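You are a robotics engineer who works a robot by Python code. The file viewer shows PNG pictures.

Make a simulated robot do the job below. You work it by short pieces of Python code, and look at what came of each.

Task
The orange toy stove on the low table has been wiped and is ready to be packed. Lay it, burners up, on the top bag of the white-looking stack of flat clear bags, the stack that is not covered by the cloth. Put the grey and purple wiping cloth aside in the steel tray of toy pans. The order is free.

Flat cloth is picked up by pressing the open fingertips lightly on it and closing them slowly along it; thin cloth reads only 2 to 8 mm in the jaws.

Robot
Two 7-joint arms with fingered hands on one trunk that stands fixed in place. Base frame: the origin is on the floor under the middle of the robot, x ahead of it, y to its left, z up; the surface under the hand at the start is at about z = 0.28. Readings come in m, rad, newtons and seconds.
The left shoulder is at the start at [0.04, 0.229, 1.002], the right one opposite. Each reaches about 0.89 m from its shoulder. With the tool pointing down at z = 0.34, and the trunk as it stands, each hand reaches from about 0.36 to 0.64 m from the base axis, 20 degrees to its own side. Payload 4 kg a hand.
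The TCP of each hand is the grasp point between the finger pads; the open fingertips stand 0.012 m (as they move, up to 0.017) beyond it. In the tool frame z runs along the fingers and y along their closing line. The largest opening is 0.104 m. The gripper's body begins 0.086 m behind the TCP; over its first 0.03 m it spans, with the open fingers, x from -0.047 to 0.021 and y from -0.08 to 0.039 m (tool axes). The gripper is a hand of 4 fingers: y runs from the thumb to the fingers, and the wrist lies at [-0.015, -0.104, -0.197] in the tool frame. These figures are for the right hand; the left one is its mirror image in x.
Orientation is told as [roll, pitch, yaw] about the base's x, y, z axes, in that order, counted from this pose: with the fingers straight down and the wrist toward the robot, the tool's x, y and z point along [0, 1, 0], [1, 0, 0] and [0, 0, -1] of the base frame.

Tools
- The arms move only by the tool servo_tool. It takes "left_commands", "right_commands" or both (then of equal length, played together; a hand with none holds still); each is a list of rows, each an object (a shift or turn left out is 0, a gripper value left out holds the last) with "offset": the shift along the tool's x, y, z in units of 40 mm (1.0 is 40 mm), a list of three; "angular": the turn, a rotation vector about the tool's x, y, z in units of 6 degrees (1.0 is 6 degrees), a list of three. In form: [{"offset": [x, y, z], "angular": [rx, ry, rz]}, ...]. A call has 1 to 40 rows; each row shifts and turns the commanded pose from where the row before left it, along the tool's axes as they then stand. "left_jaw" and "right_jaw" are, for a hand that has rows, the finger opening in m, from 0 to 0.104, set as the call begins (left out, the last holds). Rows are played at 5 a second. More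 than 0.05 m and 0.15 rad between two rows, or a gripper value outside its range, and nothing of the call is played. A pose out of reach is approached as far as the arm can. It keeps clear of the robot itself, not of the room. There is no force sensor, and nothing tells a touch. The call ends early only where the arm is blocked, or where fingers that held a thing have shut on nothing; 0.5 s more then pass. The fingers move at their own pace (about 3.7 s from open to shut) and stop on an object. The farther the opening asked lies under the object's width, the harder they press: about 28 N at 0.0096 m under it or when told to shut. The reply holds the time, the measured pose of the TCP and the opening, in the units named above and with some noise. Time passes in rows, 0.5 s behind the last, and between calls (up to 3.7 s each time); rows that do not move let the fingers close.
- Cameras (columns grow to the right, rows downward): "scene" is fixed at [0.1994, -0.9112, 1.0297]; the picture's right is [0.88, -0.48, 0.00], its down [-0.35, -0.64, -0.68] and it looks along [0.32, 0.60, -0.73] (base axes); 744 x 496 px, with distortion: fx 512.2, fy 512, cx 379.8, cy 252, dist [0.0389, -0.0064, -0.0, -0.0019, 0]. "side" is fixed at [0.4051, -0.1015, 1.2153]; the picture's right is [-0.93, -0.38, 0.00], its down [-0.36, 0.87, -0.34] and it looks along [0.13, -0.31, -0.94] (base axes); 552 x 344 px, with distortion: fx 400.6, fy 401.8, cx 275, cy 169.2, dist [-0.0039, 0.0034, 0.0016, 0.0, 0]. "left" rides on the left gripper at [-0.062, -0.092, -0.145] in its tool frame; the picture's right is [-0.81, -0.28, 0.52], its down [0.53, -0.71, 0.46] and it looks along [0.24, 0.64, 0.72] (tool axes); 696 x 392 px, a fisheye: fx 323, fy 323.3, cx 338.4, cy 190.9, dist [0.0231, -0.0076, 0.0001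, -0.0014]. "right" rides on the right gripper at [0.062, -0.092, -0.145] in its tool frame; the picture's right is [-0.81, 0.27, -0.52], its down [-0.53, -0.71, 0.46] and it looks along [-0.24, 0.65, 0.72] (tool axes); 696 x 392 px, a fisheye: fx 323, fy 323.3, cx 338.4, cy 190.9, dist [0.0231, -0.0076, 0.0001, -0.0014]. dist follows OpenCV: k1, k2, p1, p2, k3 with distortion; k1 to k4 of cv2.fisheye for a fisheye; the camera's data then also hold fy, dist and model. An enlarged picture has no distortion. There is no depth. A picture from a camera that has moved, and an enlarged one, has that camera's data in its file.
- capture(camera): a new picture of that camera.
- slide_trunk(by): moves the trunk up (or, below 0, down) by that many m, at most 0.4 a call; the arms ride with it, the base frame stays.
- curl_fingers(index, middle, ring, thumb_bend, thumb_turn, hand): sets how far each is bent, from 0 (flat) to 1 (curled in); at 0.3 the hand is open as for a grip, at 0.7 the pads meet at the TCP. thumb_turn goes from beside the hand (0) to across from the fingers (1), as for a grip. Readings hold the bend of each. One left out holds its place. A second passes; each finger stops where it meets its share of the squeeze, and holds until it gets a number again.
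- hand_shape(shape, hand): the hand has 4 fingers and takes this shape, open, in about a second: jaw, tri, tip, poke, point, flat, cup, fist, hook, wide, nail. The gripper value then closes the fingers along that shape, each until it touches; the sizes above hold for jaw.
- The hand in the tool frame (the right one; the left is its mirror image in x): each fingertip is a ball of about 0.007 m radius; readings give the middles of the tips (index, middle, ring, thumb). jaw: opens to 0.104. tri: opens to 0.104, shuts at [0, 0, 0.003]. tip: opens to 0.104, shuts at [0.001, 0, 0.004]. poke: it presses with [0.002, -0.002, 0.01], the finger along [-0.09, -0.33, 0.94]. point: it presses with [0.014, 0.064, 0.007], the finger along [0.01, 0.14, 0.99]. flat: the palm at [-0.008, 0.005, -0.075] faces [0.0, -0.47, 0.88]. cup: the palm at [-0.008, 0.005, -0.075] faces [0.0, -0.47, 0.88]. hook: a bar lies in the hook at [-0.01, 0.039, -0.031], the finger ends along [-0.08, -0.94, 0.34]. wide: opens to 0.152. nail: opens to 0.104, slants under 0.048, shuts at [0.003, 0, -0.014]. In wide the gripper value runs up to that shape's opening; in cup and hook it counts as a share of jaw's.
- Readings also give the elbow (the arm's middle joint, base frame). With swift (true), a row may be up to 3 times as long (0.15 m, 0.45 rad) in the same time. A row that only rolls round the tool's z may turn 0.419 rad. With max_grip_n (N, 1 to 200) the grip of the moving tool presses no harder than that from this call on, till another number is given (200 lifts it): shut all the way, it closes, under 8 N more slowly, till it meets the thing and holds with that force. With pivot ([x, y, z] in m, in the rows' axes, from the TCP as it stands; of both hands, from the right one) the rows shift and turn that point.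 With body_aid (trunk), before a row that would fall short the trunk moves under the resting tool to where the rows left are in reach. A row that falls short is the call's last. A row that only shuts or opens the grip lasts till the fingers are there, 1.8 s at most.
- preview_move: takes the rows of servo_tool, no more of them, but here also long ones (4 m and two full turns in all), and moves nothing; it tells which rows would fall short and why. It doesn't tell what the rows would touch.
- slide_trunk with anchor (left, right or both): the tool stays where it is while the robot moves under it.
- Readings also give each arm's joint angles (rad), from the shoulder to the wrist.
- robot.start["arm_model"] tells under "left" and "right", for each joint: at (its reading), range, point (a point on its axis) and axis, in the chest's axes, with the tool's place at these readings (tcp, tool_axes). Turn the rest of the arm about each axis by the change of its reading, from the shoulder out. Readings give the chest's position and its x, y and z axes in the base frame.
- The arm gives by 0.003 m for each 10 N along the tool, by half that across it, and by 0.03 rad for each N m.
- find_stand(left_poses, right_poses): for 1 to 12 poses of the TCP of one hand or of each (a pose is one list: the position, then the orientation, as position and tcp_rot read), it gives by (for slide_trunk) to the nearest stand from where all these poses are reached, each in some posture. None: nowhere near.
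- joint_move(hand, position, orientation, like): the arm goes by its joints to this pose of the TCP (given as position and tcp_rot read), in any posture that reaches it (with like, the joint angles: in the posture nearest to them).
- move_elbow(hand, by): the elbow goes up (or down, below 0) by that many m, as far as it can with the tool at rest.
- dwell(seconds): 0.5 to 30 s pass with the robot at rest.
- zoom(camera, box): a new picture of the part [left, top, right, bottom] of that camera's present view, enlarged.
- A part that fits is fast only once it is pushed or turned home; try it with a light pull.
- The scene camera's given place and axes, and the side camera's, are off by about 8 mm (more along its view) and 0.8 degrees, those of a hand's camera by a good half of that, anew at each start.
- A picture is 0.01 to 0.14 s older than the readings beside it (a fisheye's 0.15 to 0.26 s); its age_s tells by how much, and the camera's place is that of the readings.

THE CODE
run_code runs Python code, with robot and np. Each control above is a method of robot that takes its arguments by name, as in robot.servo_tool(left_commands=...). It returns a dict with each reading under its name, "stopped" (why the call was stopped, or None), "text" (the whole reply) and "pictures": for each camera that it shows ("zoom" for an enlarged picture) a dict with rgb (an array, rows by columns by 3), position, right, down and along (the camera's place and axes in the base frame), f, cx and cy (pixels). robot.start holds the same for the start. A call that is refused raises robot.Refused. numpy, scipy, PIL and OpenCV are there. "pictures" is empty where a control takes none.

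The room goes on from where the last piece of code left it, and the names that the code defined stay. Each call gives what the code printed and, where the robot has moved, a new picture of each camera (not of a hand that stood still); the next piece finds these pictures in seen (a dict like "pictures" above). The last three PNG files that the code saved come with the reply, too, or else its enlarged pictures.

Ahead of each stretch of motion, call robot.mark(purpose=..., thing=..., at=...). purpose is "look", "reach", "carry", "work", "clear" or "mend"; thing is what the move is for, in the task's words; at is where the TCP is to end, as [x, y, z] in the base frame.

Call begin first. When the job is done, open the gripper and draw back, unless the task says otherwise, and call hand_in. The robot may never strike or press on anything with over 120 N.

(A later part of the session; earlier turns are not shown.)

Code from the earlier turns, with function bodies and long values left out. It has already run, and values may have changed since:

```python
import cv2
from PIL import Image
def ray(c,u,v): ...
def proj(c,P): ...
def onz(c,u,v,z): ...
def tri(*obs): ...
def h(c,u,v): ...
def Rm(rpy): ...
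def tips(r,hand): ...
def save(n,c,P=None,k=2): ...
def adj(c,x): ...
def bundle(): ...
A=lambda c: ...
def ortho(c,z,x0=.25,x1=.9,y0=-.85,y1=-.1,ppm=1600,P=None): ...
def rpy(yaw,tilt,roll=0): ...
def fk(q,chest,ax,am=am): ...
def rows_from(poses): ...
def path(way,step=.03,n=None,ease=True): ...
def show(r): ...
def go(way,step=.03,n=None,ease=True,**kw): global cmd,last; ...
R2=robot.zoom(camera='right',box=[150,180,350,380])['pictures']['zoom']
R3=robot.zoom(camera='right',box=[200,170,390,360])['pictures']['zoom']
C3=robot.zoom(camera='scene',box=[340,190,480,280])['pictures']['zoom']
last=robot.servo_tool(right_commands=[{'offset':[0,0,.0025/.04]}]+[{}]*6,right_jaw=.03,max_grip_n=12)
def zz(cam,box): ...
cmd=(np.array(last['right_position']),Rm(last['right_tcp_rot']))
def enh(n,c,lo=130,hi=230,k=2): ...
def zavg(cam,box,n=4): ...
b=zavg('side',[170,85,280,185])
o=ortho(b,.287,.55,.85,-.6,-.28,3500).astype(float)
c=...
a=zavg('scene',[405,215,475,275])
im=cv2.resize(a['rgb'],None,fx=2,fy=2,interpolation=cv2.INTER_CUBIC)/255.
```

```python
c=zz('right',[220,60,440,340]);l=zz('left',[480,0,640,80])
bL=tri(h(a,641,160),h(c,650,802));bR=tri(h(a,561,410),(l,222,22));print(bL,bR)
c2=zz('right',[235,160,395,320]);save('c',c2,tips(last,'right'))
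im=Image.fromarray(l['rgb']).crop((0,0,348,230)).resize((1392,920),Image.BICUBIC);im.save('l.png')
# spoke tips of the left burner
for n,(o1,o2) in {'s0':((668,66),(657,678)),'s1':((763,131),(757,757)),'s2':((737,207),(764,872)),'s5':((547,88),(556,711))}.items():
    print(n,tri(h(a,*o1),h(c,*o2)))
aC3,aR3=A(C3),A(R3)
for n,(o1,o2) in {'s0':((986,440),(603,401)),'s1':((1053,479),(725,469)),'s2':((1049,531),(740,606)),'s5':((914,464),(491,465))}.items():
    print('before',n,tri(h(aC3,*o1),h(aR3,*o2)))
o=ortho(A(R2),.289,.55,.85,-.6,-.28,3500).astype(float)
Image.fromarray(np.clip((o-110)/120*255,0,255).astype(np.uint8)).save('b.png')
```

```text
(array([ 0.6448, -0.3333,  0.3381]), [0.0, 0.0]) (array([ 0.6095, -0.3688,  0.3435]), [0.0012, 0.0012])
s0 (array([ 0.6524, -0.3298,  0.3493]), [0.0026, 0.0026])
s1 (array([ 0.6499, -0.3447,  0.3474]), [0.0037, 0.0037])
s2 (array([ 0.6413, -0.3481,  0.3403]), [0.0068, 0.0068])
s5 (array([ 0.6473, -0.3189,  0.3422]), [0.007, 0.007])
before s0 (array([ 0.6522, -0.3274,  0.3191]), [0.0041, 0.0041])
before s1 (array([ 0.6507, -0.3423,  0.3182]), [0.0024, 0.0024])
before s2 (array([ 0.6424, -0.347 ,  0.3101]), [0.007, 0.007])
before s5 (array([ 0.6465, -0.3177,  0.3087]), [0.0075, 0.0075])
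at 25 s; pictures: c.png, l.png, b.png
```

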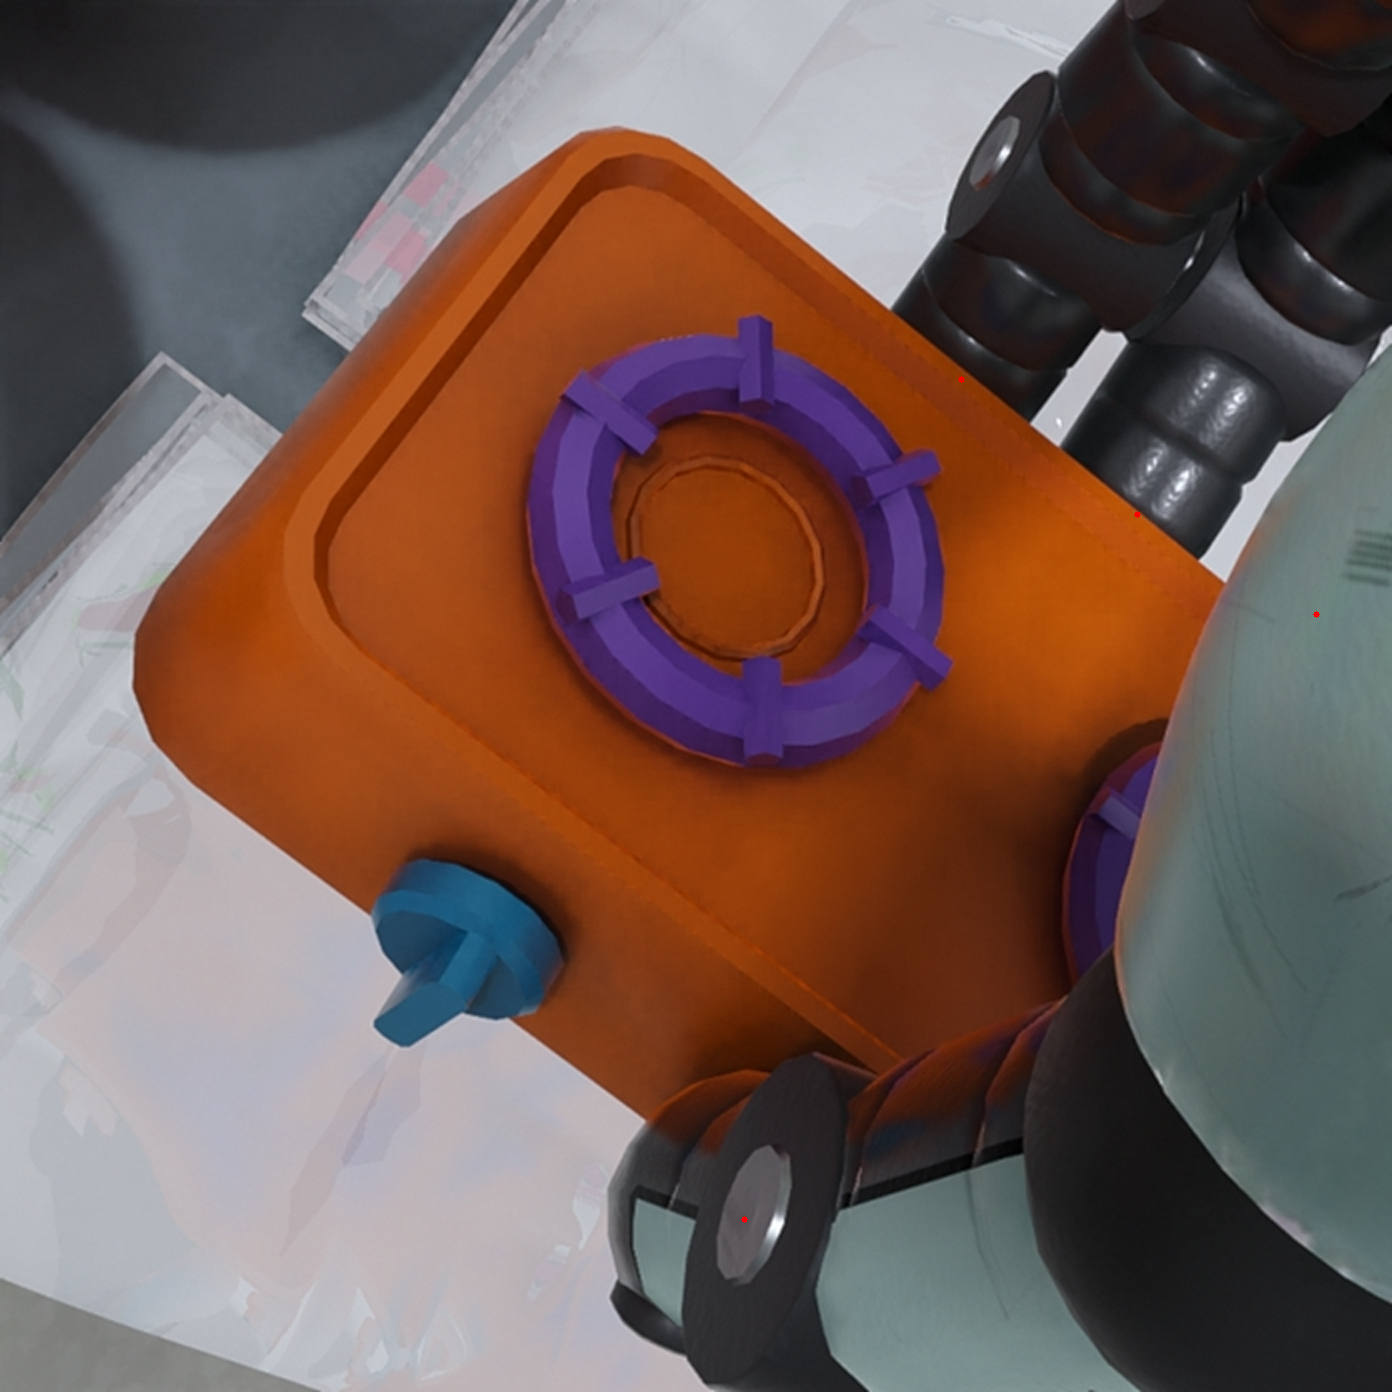

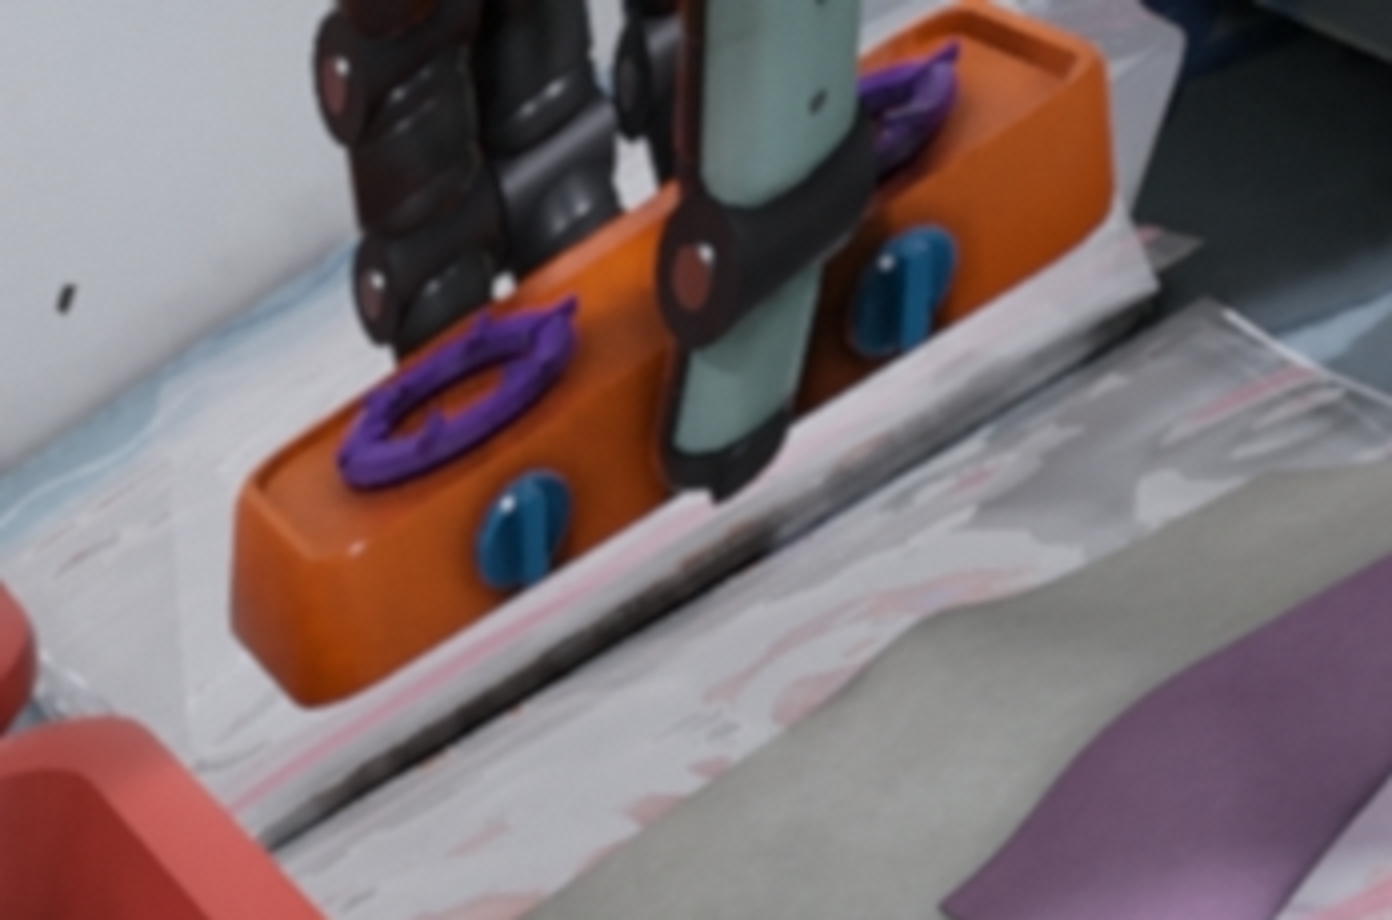

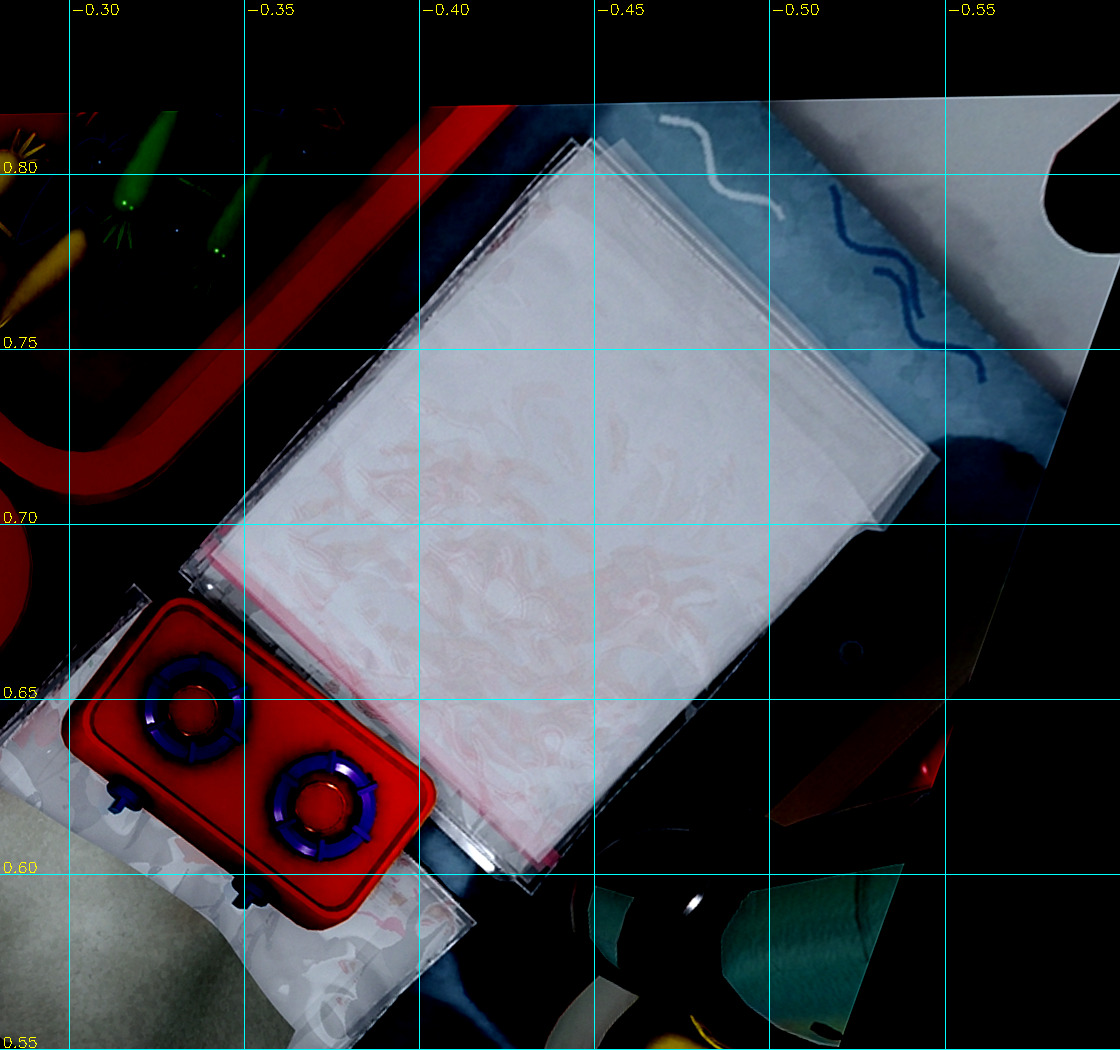

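```python
cmd=(np.array(last['right_position']),Rm(last['right_tcp_rot']))
pin=tips(last,'right')[1]
Rn=Rm(rpy(-24,0))
pn=pin+[.008,-.006,-.016]-Rn@np.array(last['right_fingertips'][1]);print(pn)
robot.mark(purpose='mend',thing='top bag pinched against the stove',at=pn.tolist())
r=go([(pn,Rn)],n=8)
def look():
    global a,b,l
    a=zavg('scene',[400,200,550,310],2);b=zavg('side',[170,85,280,185],3);l=zz('left',[480,0,640,80])
    save('a',a)
    o=ortho(b,.287,.55,.85,-.6,-.28,3500).astype(float)
    Image.fromarray(np.clip((o-110)/120*255,0,255).astype(np.uint8)).save('b.png')
    Image.fromarray(l['rgb']).crop((0,0,348,230)).resize((1044,690),Image.BICUBIC).save('l.png')
look()
```

```text
[ 0.6342 -0.3591  0.3157]
stopped None
t 27.7
right_position [0.6351, -0.3586, 0.3175]
right_tcp_rot [-0.002, 0.001, -0.425]
right_width 0.0472
right_bend [0.51, 0.53, 0.55, 0.52, 1.0]
right_fingertips [[0.0058, 0.031, 0.004], [-0.0116, 0.0294, 0.0041], [-0.0281, 0.0273, 0.0003], [0.0014, -0.0335, 0.0033]]
right_joint angles [0.48, 0.421, -0.321, 1.258, 0.131, -1.084, 0.661]
right_elbow [0.2112, -0.3625, 0.5287]
left_position [0.4795, 0.1709, 0.4001]
chest position [0.0107, -0.0003, 0.7982]
trunk travel left (down, up) [-0.002, 0.505]
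tips [[ 0.6657 -0.3661  0.3135]
 [ 0.6571 -0.3813  0.3134]
 [ 0.6484 -0.3955  0.3172]
 [ 0.6052 -0.3435  0.3142]]
at 28 s; pictures: scene, right, side, a.png, b.png, l.png
```

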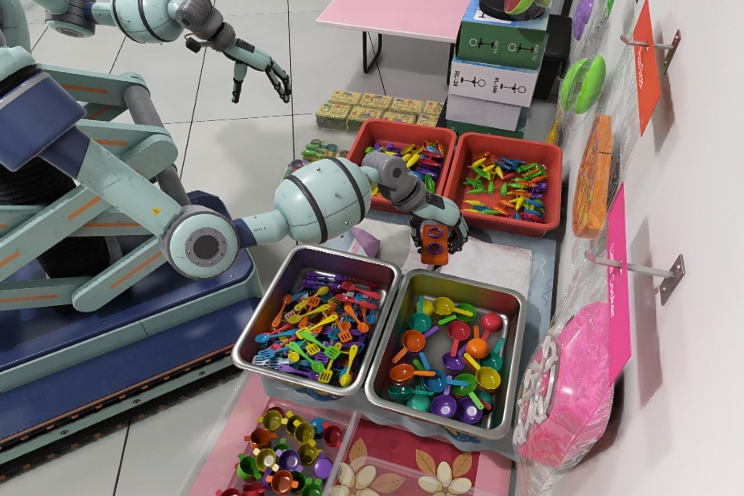

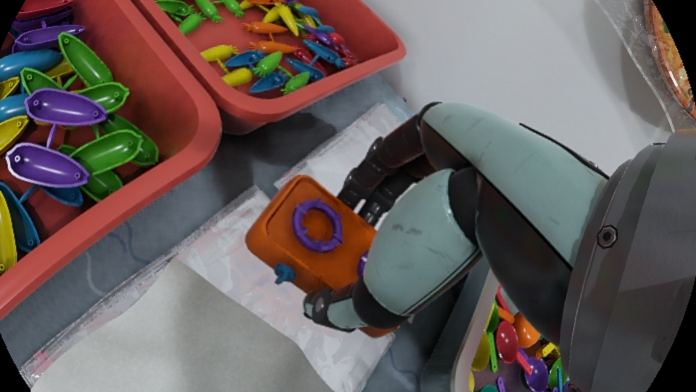

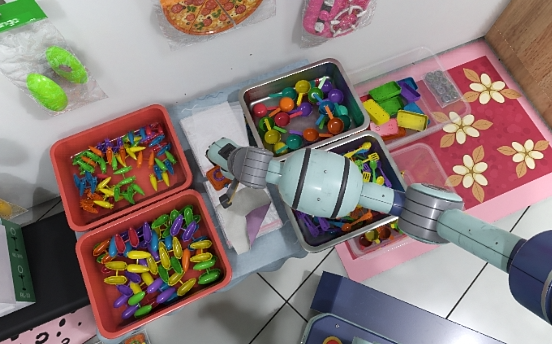

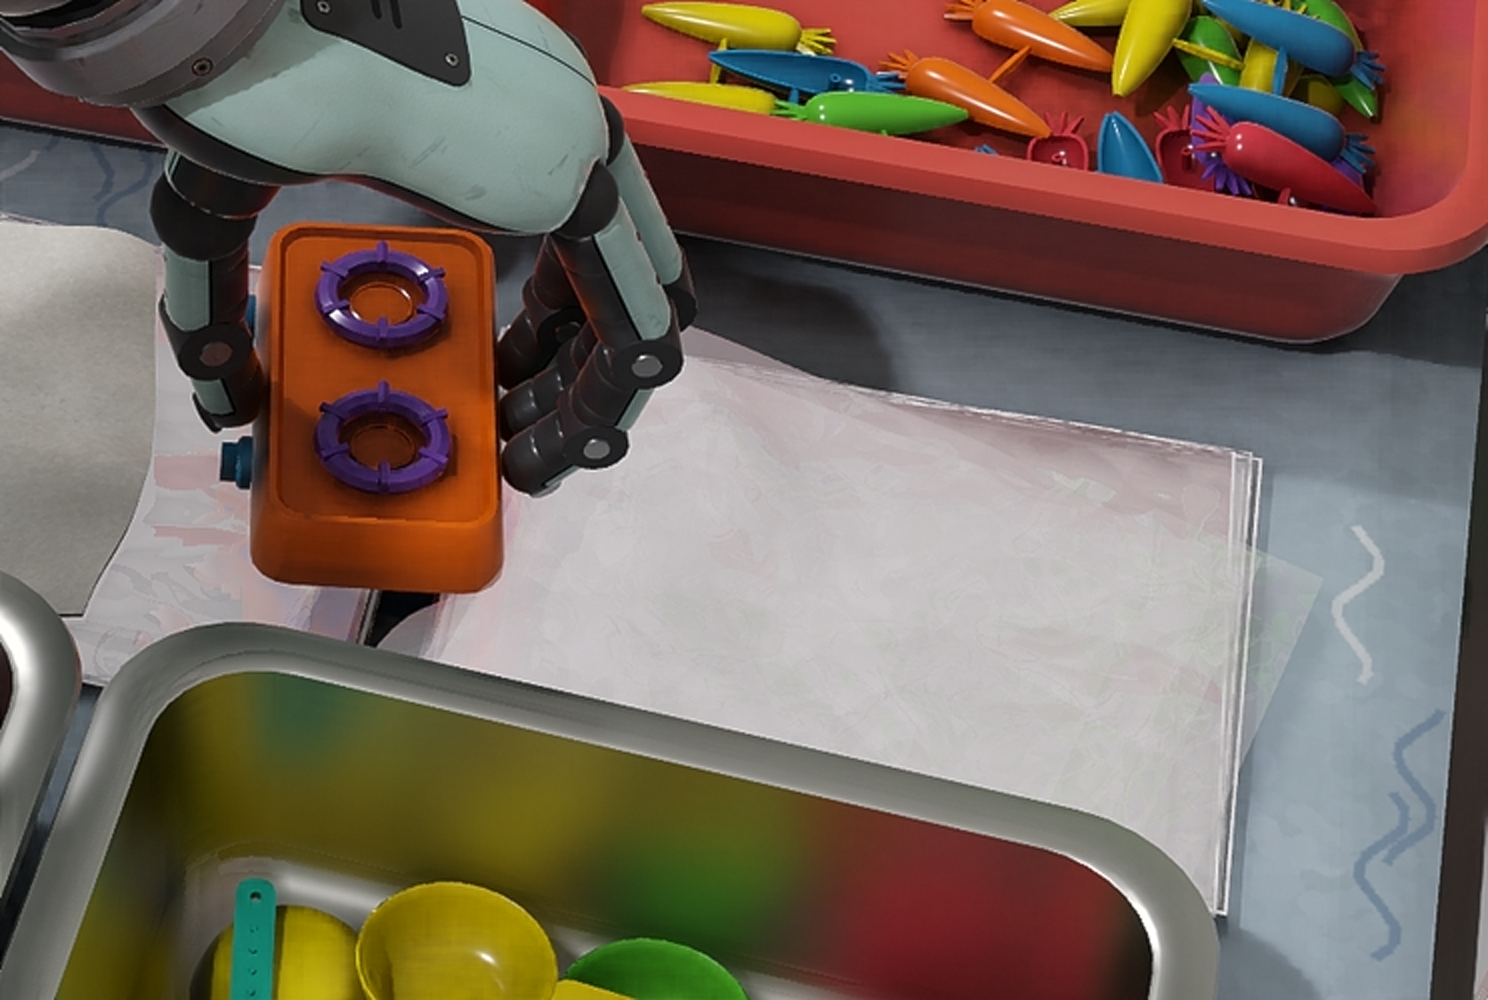

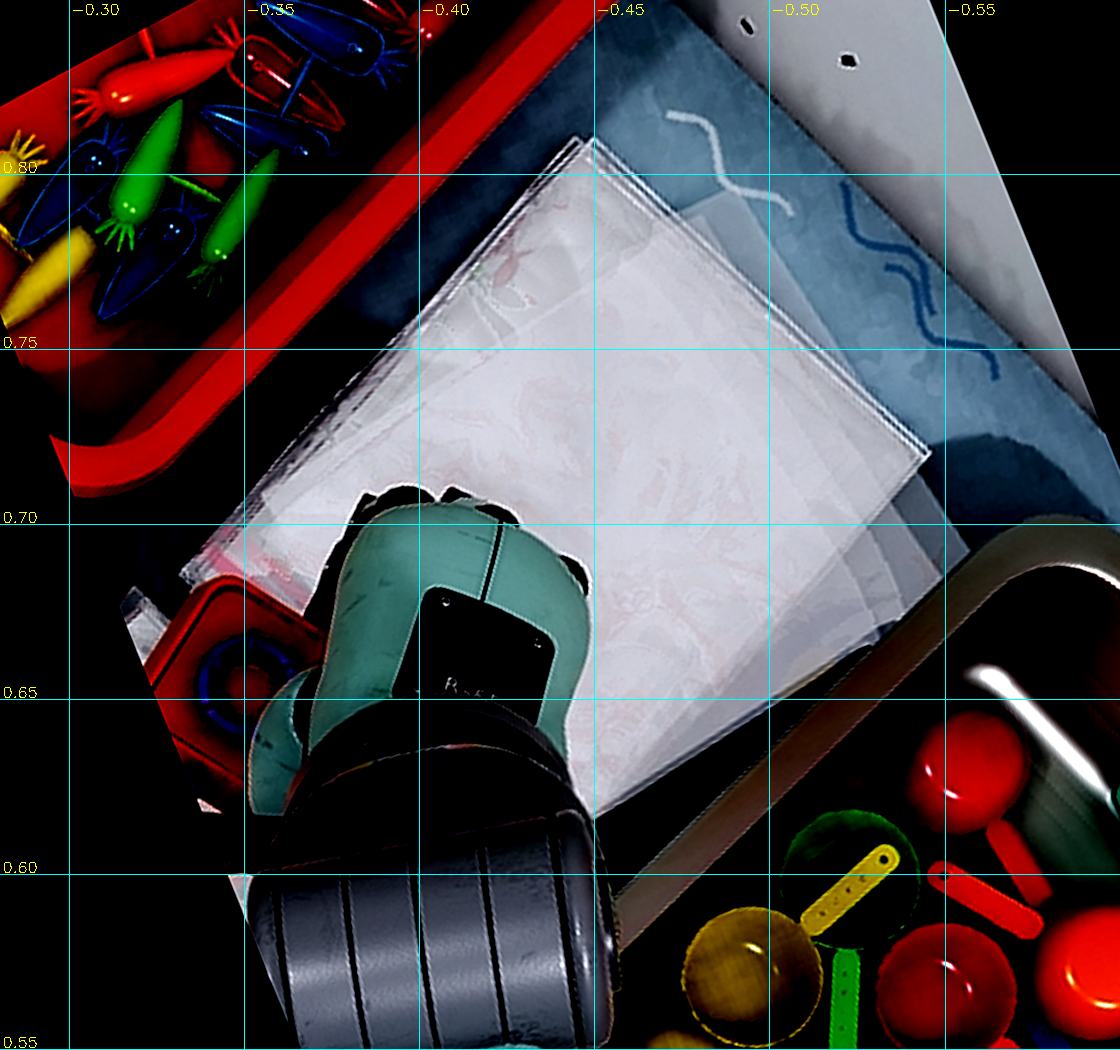

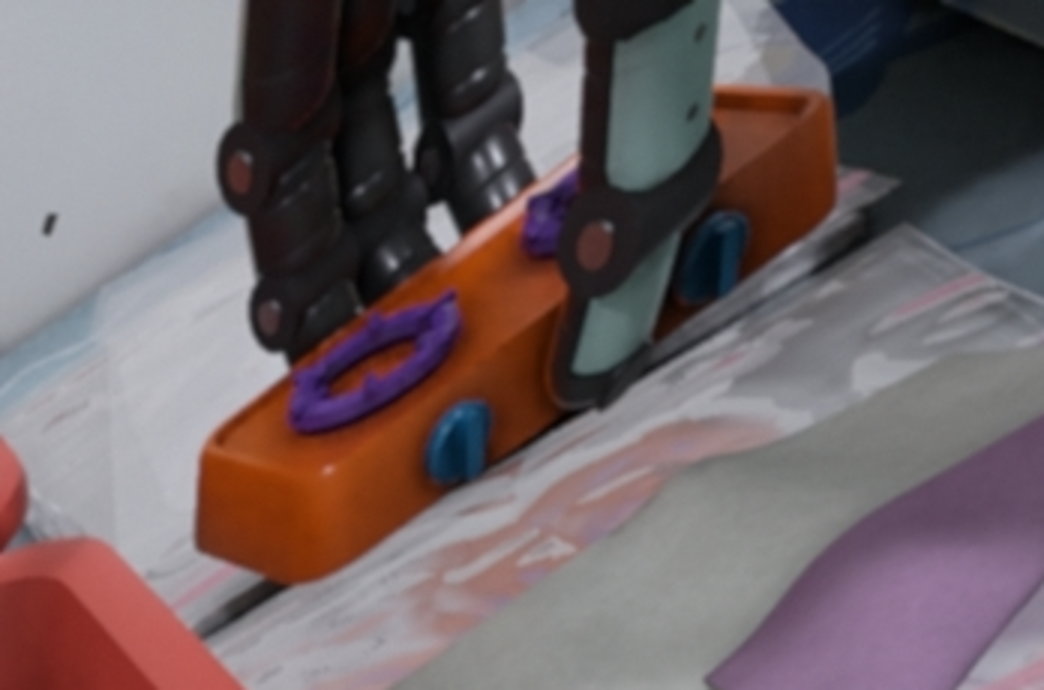

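```python
robot.mark(purpose='mend',thing='top bag pinched against the stove',at=list(last['right_position']))
last=robot.curl_fingers(middle=.42,hand='right');show(last)
look()
```

```text
stopped None
t 28.8
right_position [0.635, -0.3584, 0.3174]
right_tcp_rot [-0.002, 0.001, -0.425]
right_width 0.0501
right_bend [0.5, 0.43, 0.54, 0.52, 1.0]
right_fingertips [[0.0057, 0.0331, 0.0044], [-0.0112, 0.0436, 0.0041], [-0.0279, 0.0271, 0.0004], [0.0011, -0.0323, 0.003]]
right_joint angles [0.478, 0.421, -0.321, 1.258, 0.129, -1.084, 0.661]
right_elbow [0.2112, -0.3625, 0.5287]
left_position [0.4795, 0.1709, 0.4001]
chest position [0.0107, -0.0003, 0.7982]
trunk travel left (down, up) [-0.002, 0.505]
tips [[ 0.6675 -0.3669  0.313 ]
 [ 0.6701 -0.3866  0.3133]
 [ 0.6482 -0.395   0.317 ]
 [ 0.606  -0.3441  0.3144]]
at 29 s; pictures: scene, side, a.png, b.png, l.png
```

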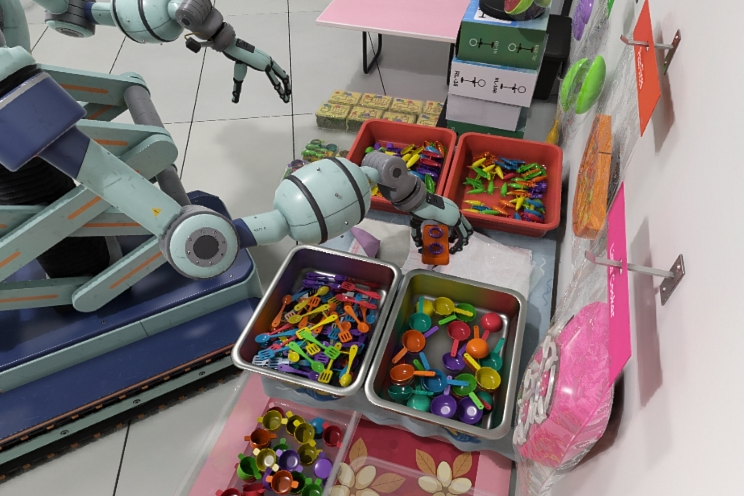

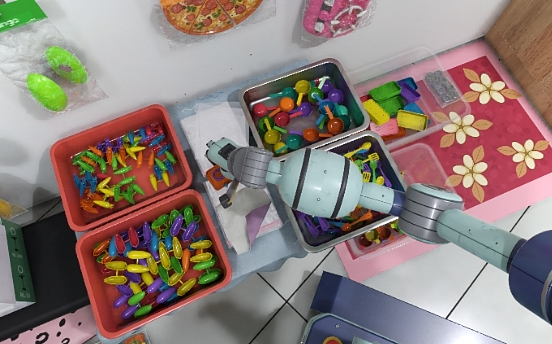

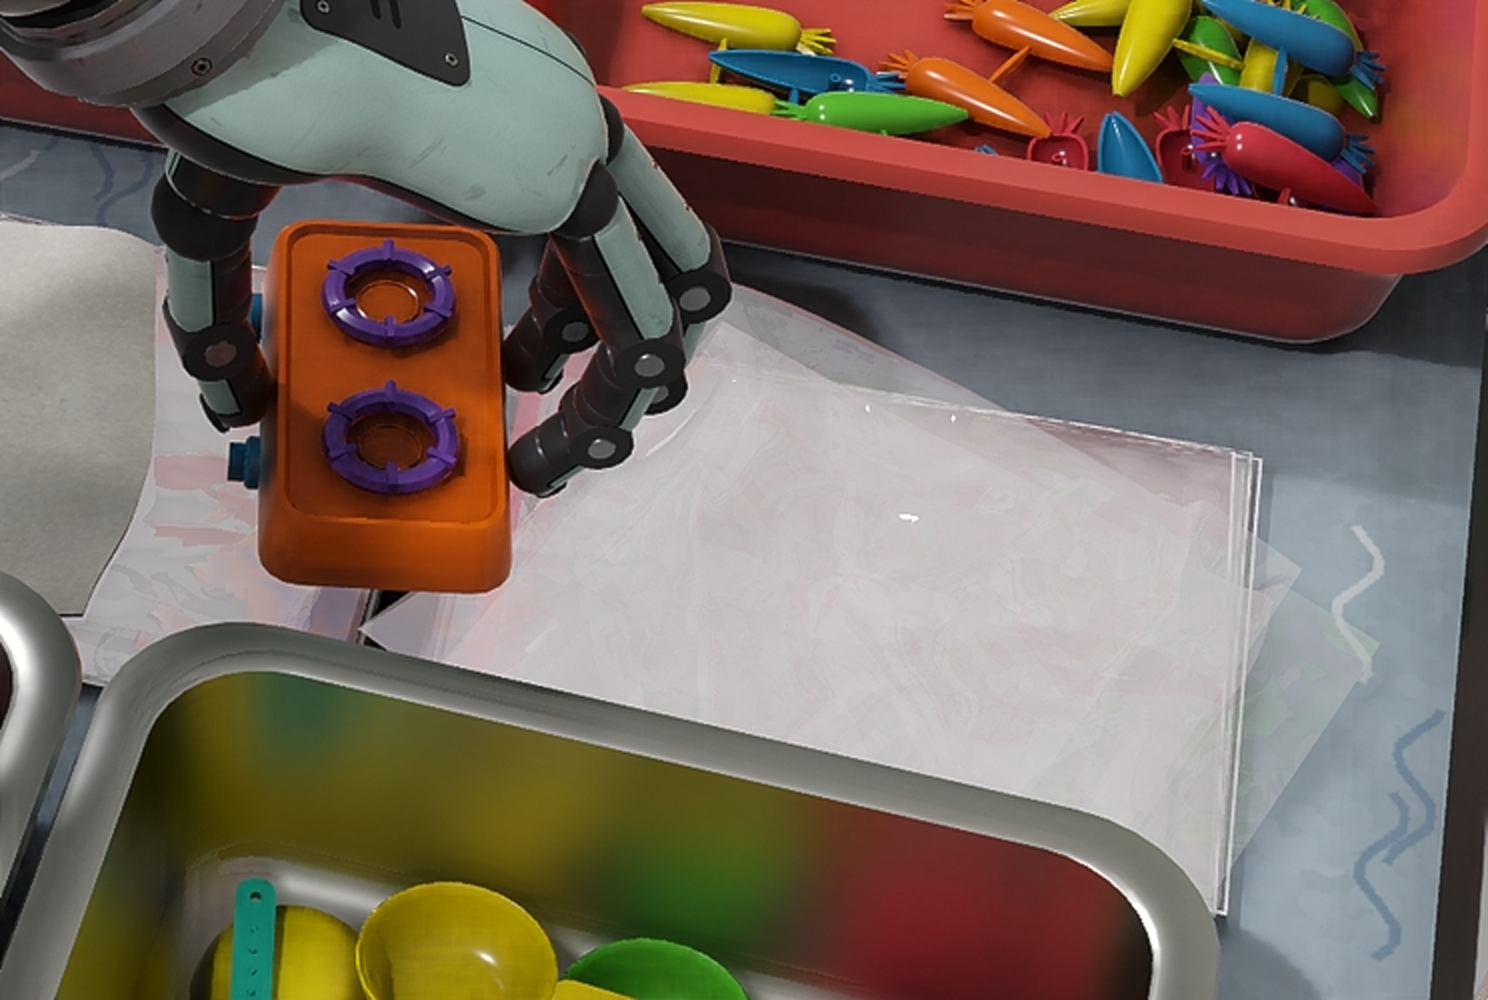

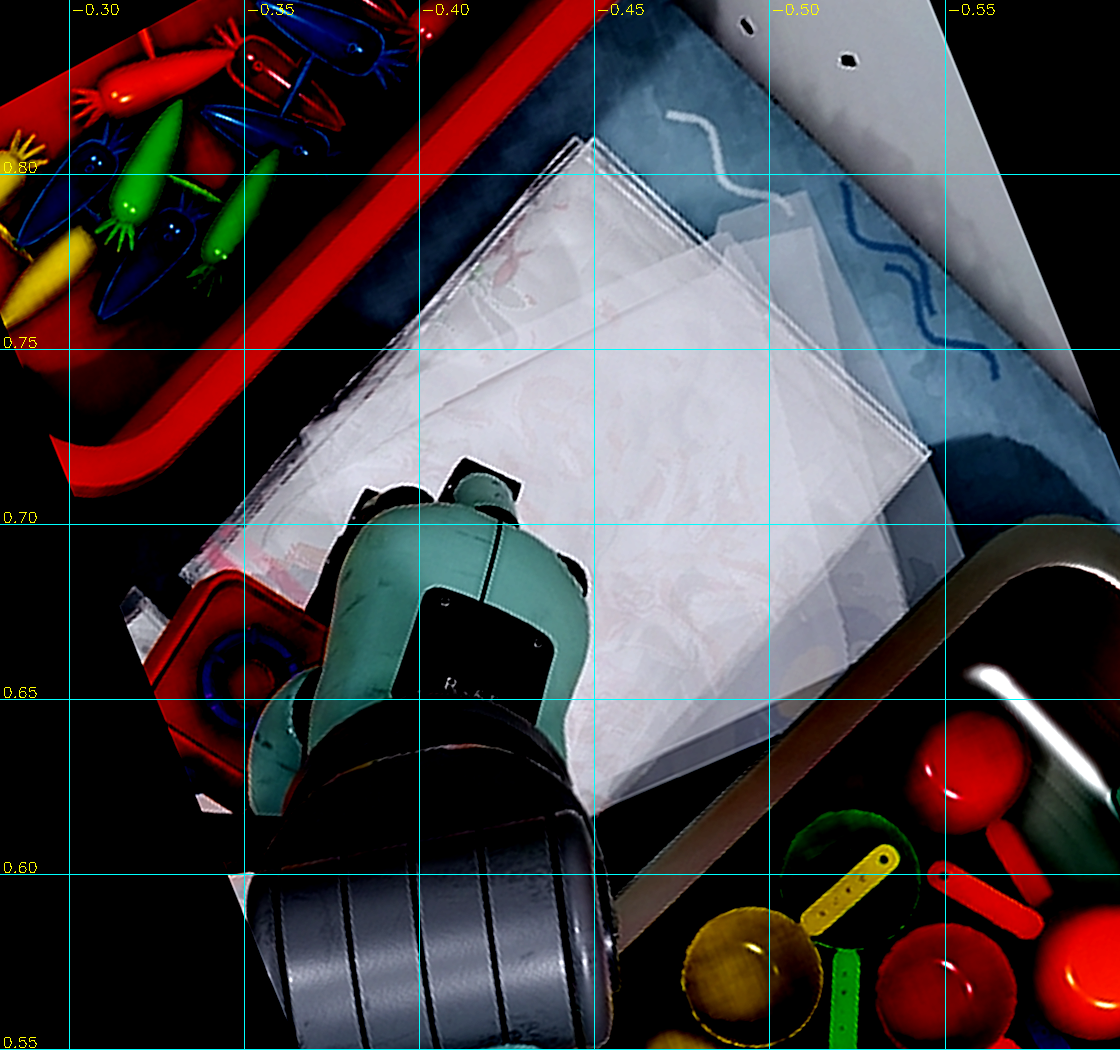

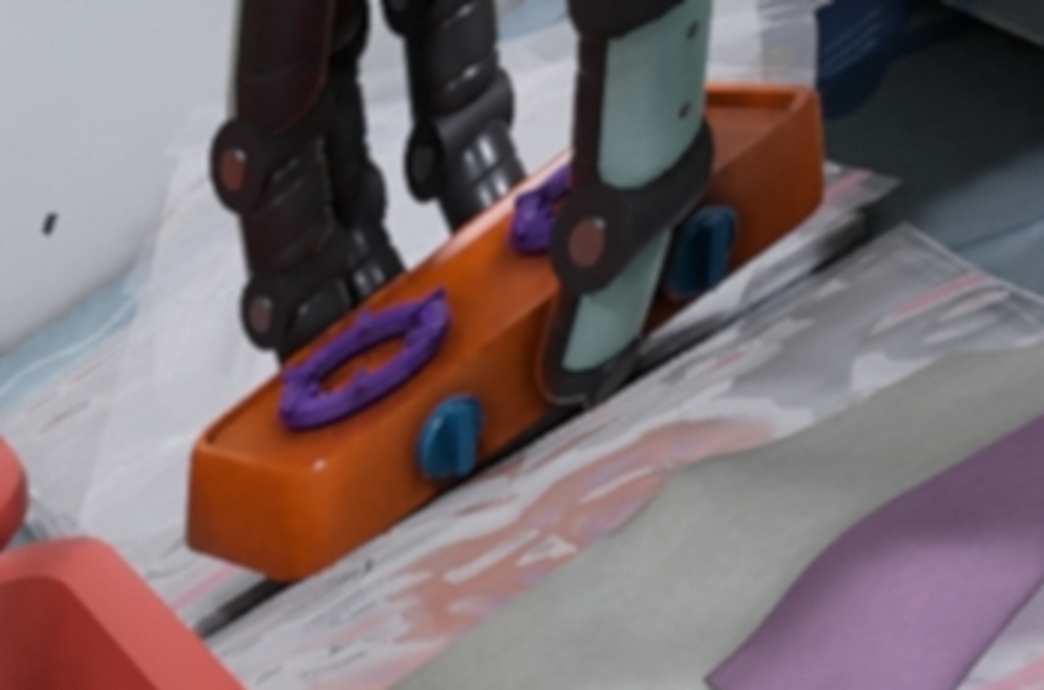

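```python
look()
c=zavg('right',[260,60,440,240],2);enh('c',c,60,230)
```

```text
at 29 s; pictures: b.png, l.png, c.png
```

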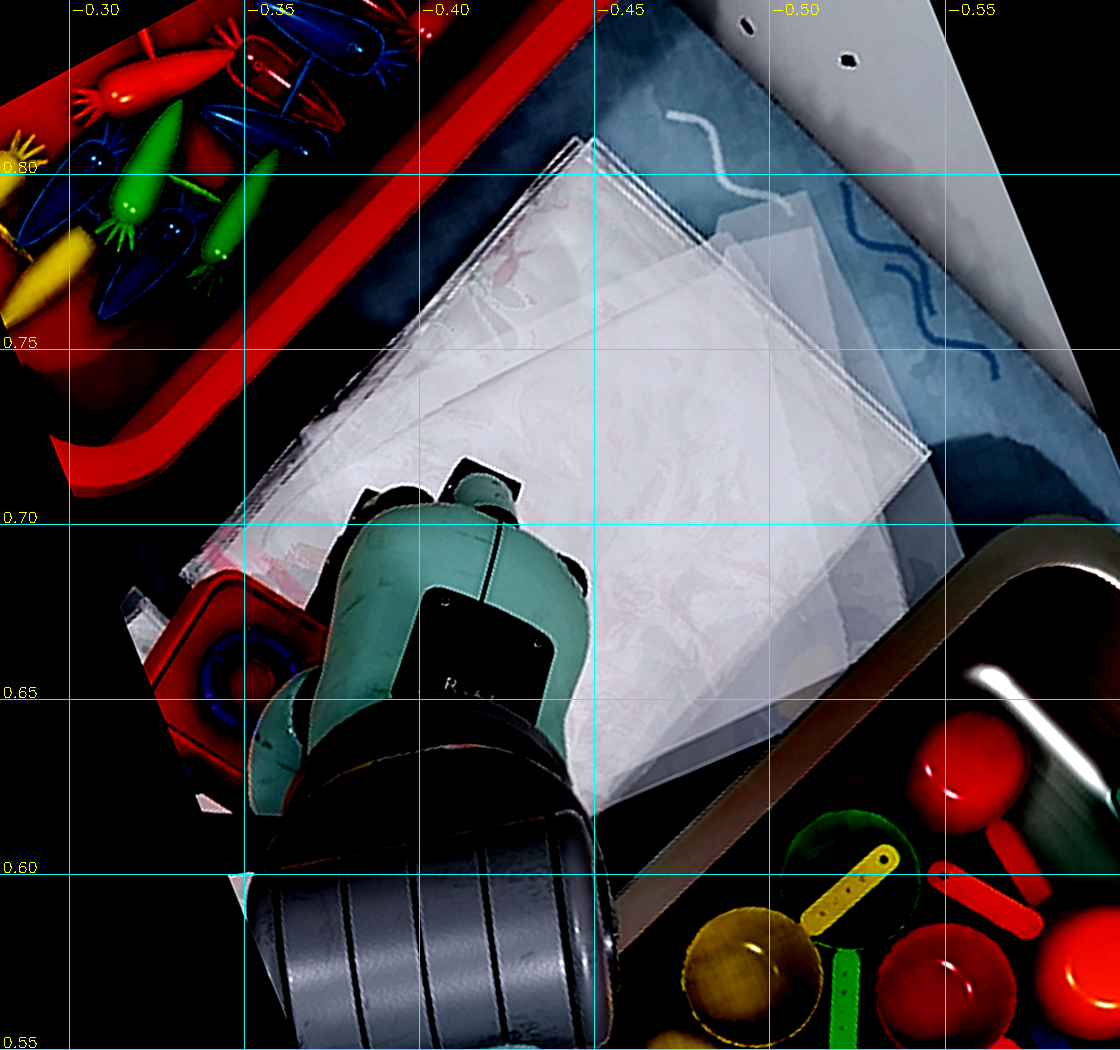

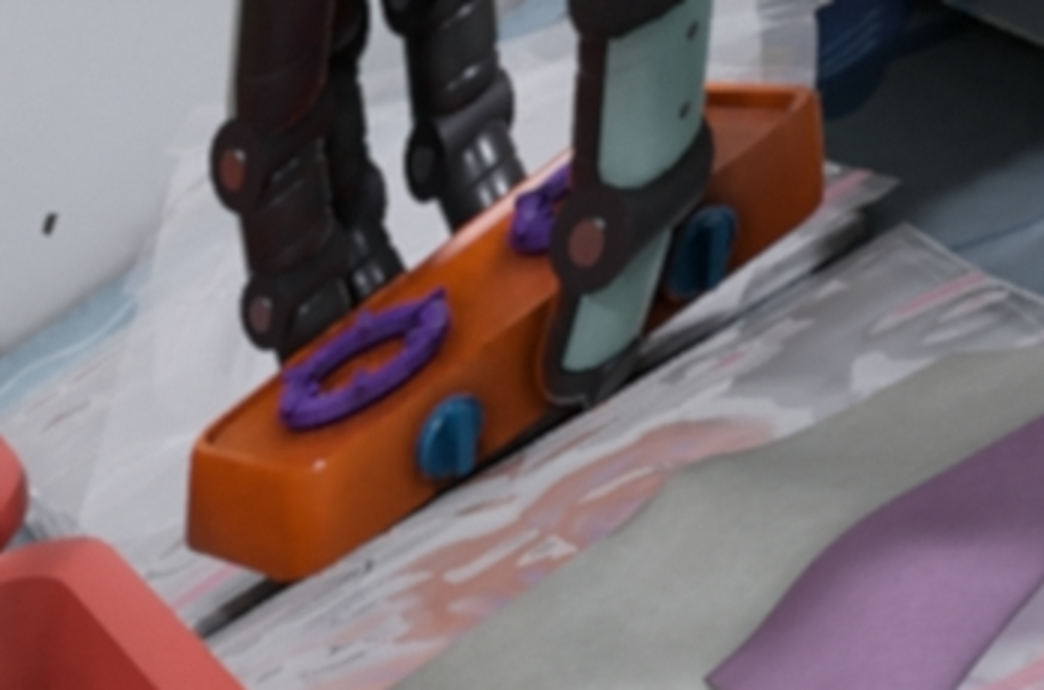

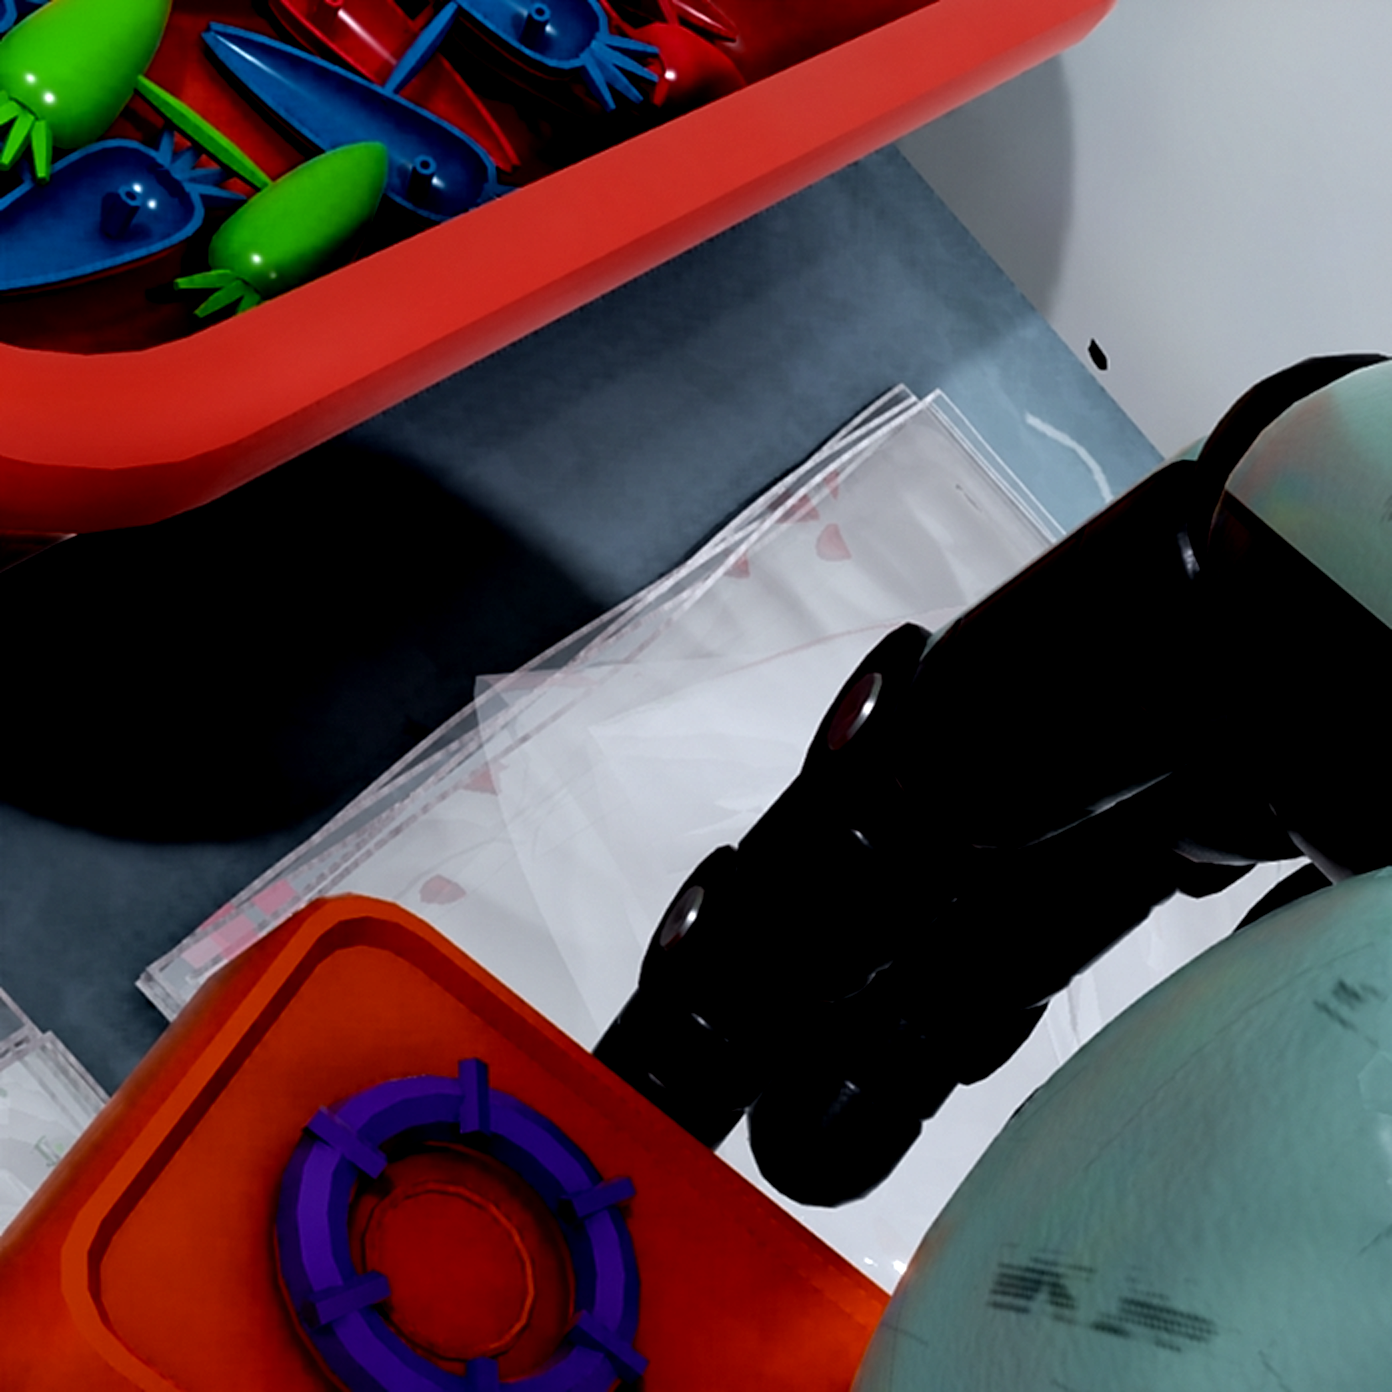

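```python
def so(px,py,cam=None,z=.287):
    cam=cam or b
    u,v=proj(cam,[.85-py/3500,-.28-px/3500,z])[0];return (cam,u,v)
print('NL',tri(h(c,476,677),so(303,428)))
print('FL1',tri(so(805,192),h(a,1300,567)),tri(so(805,192),h(a,1380,645)))
print('FL2',tri(so(812,227),h(a,1300,567)),tri(so(812,227),h(a,1380,645)))
print('NR',onz(a,358/2,629/2,.288),onz(a,358/2,629/2,.295))
a2=zavg('scene',[420,205,500,280],4);enh('a2',a2,40,220)
ls=zavg('left',[440,0,640,100],4)
im=np.array(Image.fromarray(ls['rgb']).crop((60,0,360,230)).resize((1500,1150),Image.BICUBIC)).astype(float)
Image.fromarray(np.clip((im-90)/110*255,0,255).astype(np.uint8)).save('l.png')
b2=zavg('side',[180,95,265,165],6);enh('b',b2,150,235)
```

```text
NL (array([ 0.7247, -0.3644,  0.2954]), [0.0003, 0.0003])
FL1 (array([ 0.7793, -0.4956,  0.315 ]), [0.0041, 0.0041]) (array([ 0.7929, -0.5077,  0.2919]), [0.0002, 0.0002])
FL2 (array([ 0.7718, -0.4978,  0.3187]), [0.0003, 0.0003]) (array([ 0.7851, -0.5098,  0.2961]), [0.0036, 0.0036])
NR [ 0.6057 -0.3959  0.288 ] [ 0.6019 -0.4008  0.295 ]
at 29 s; pictures: a2.png, l.png, b.png
```

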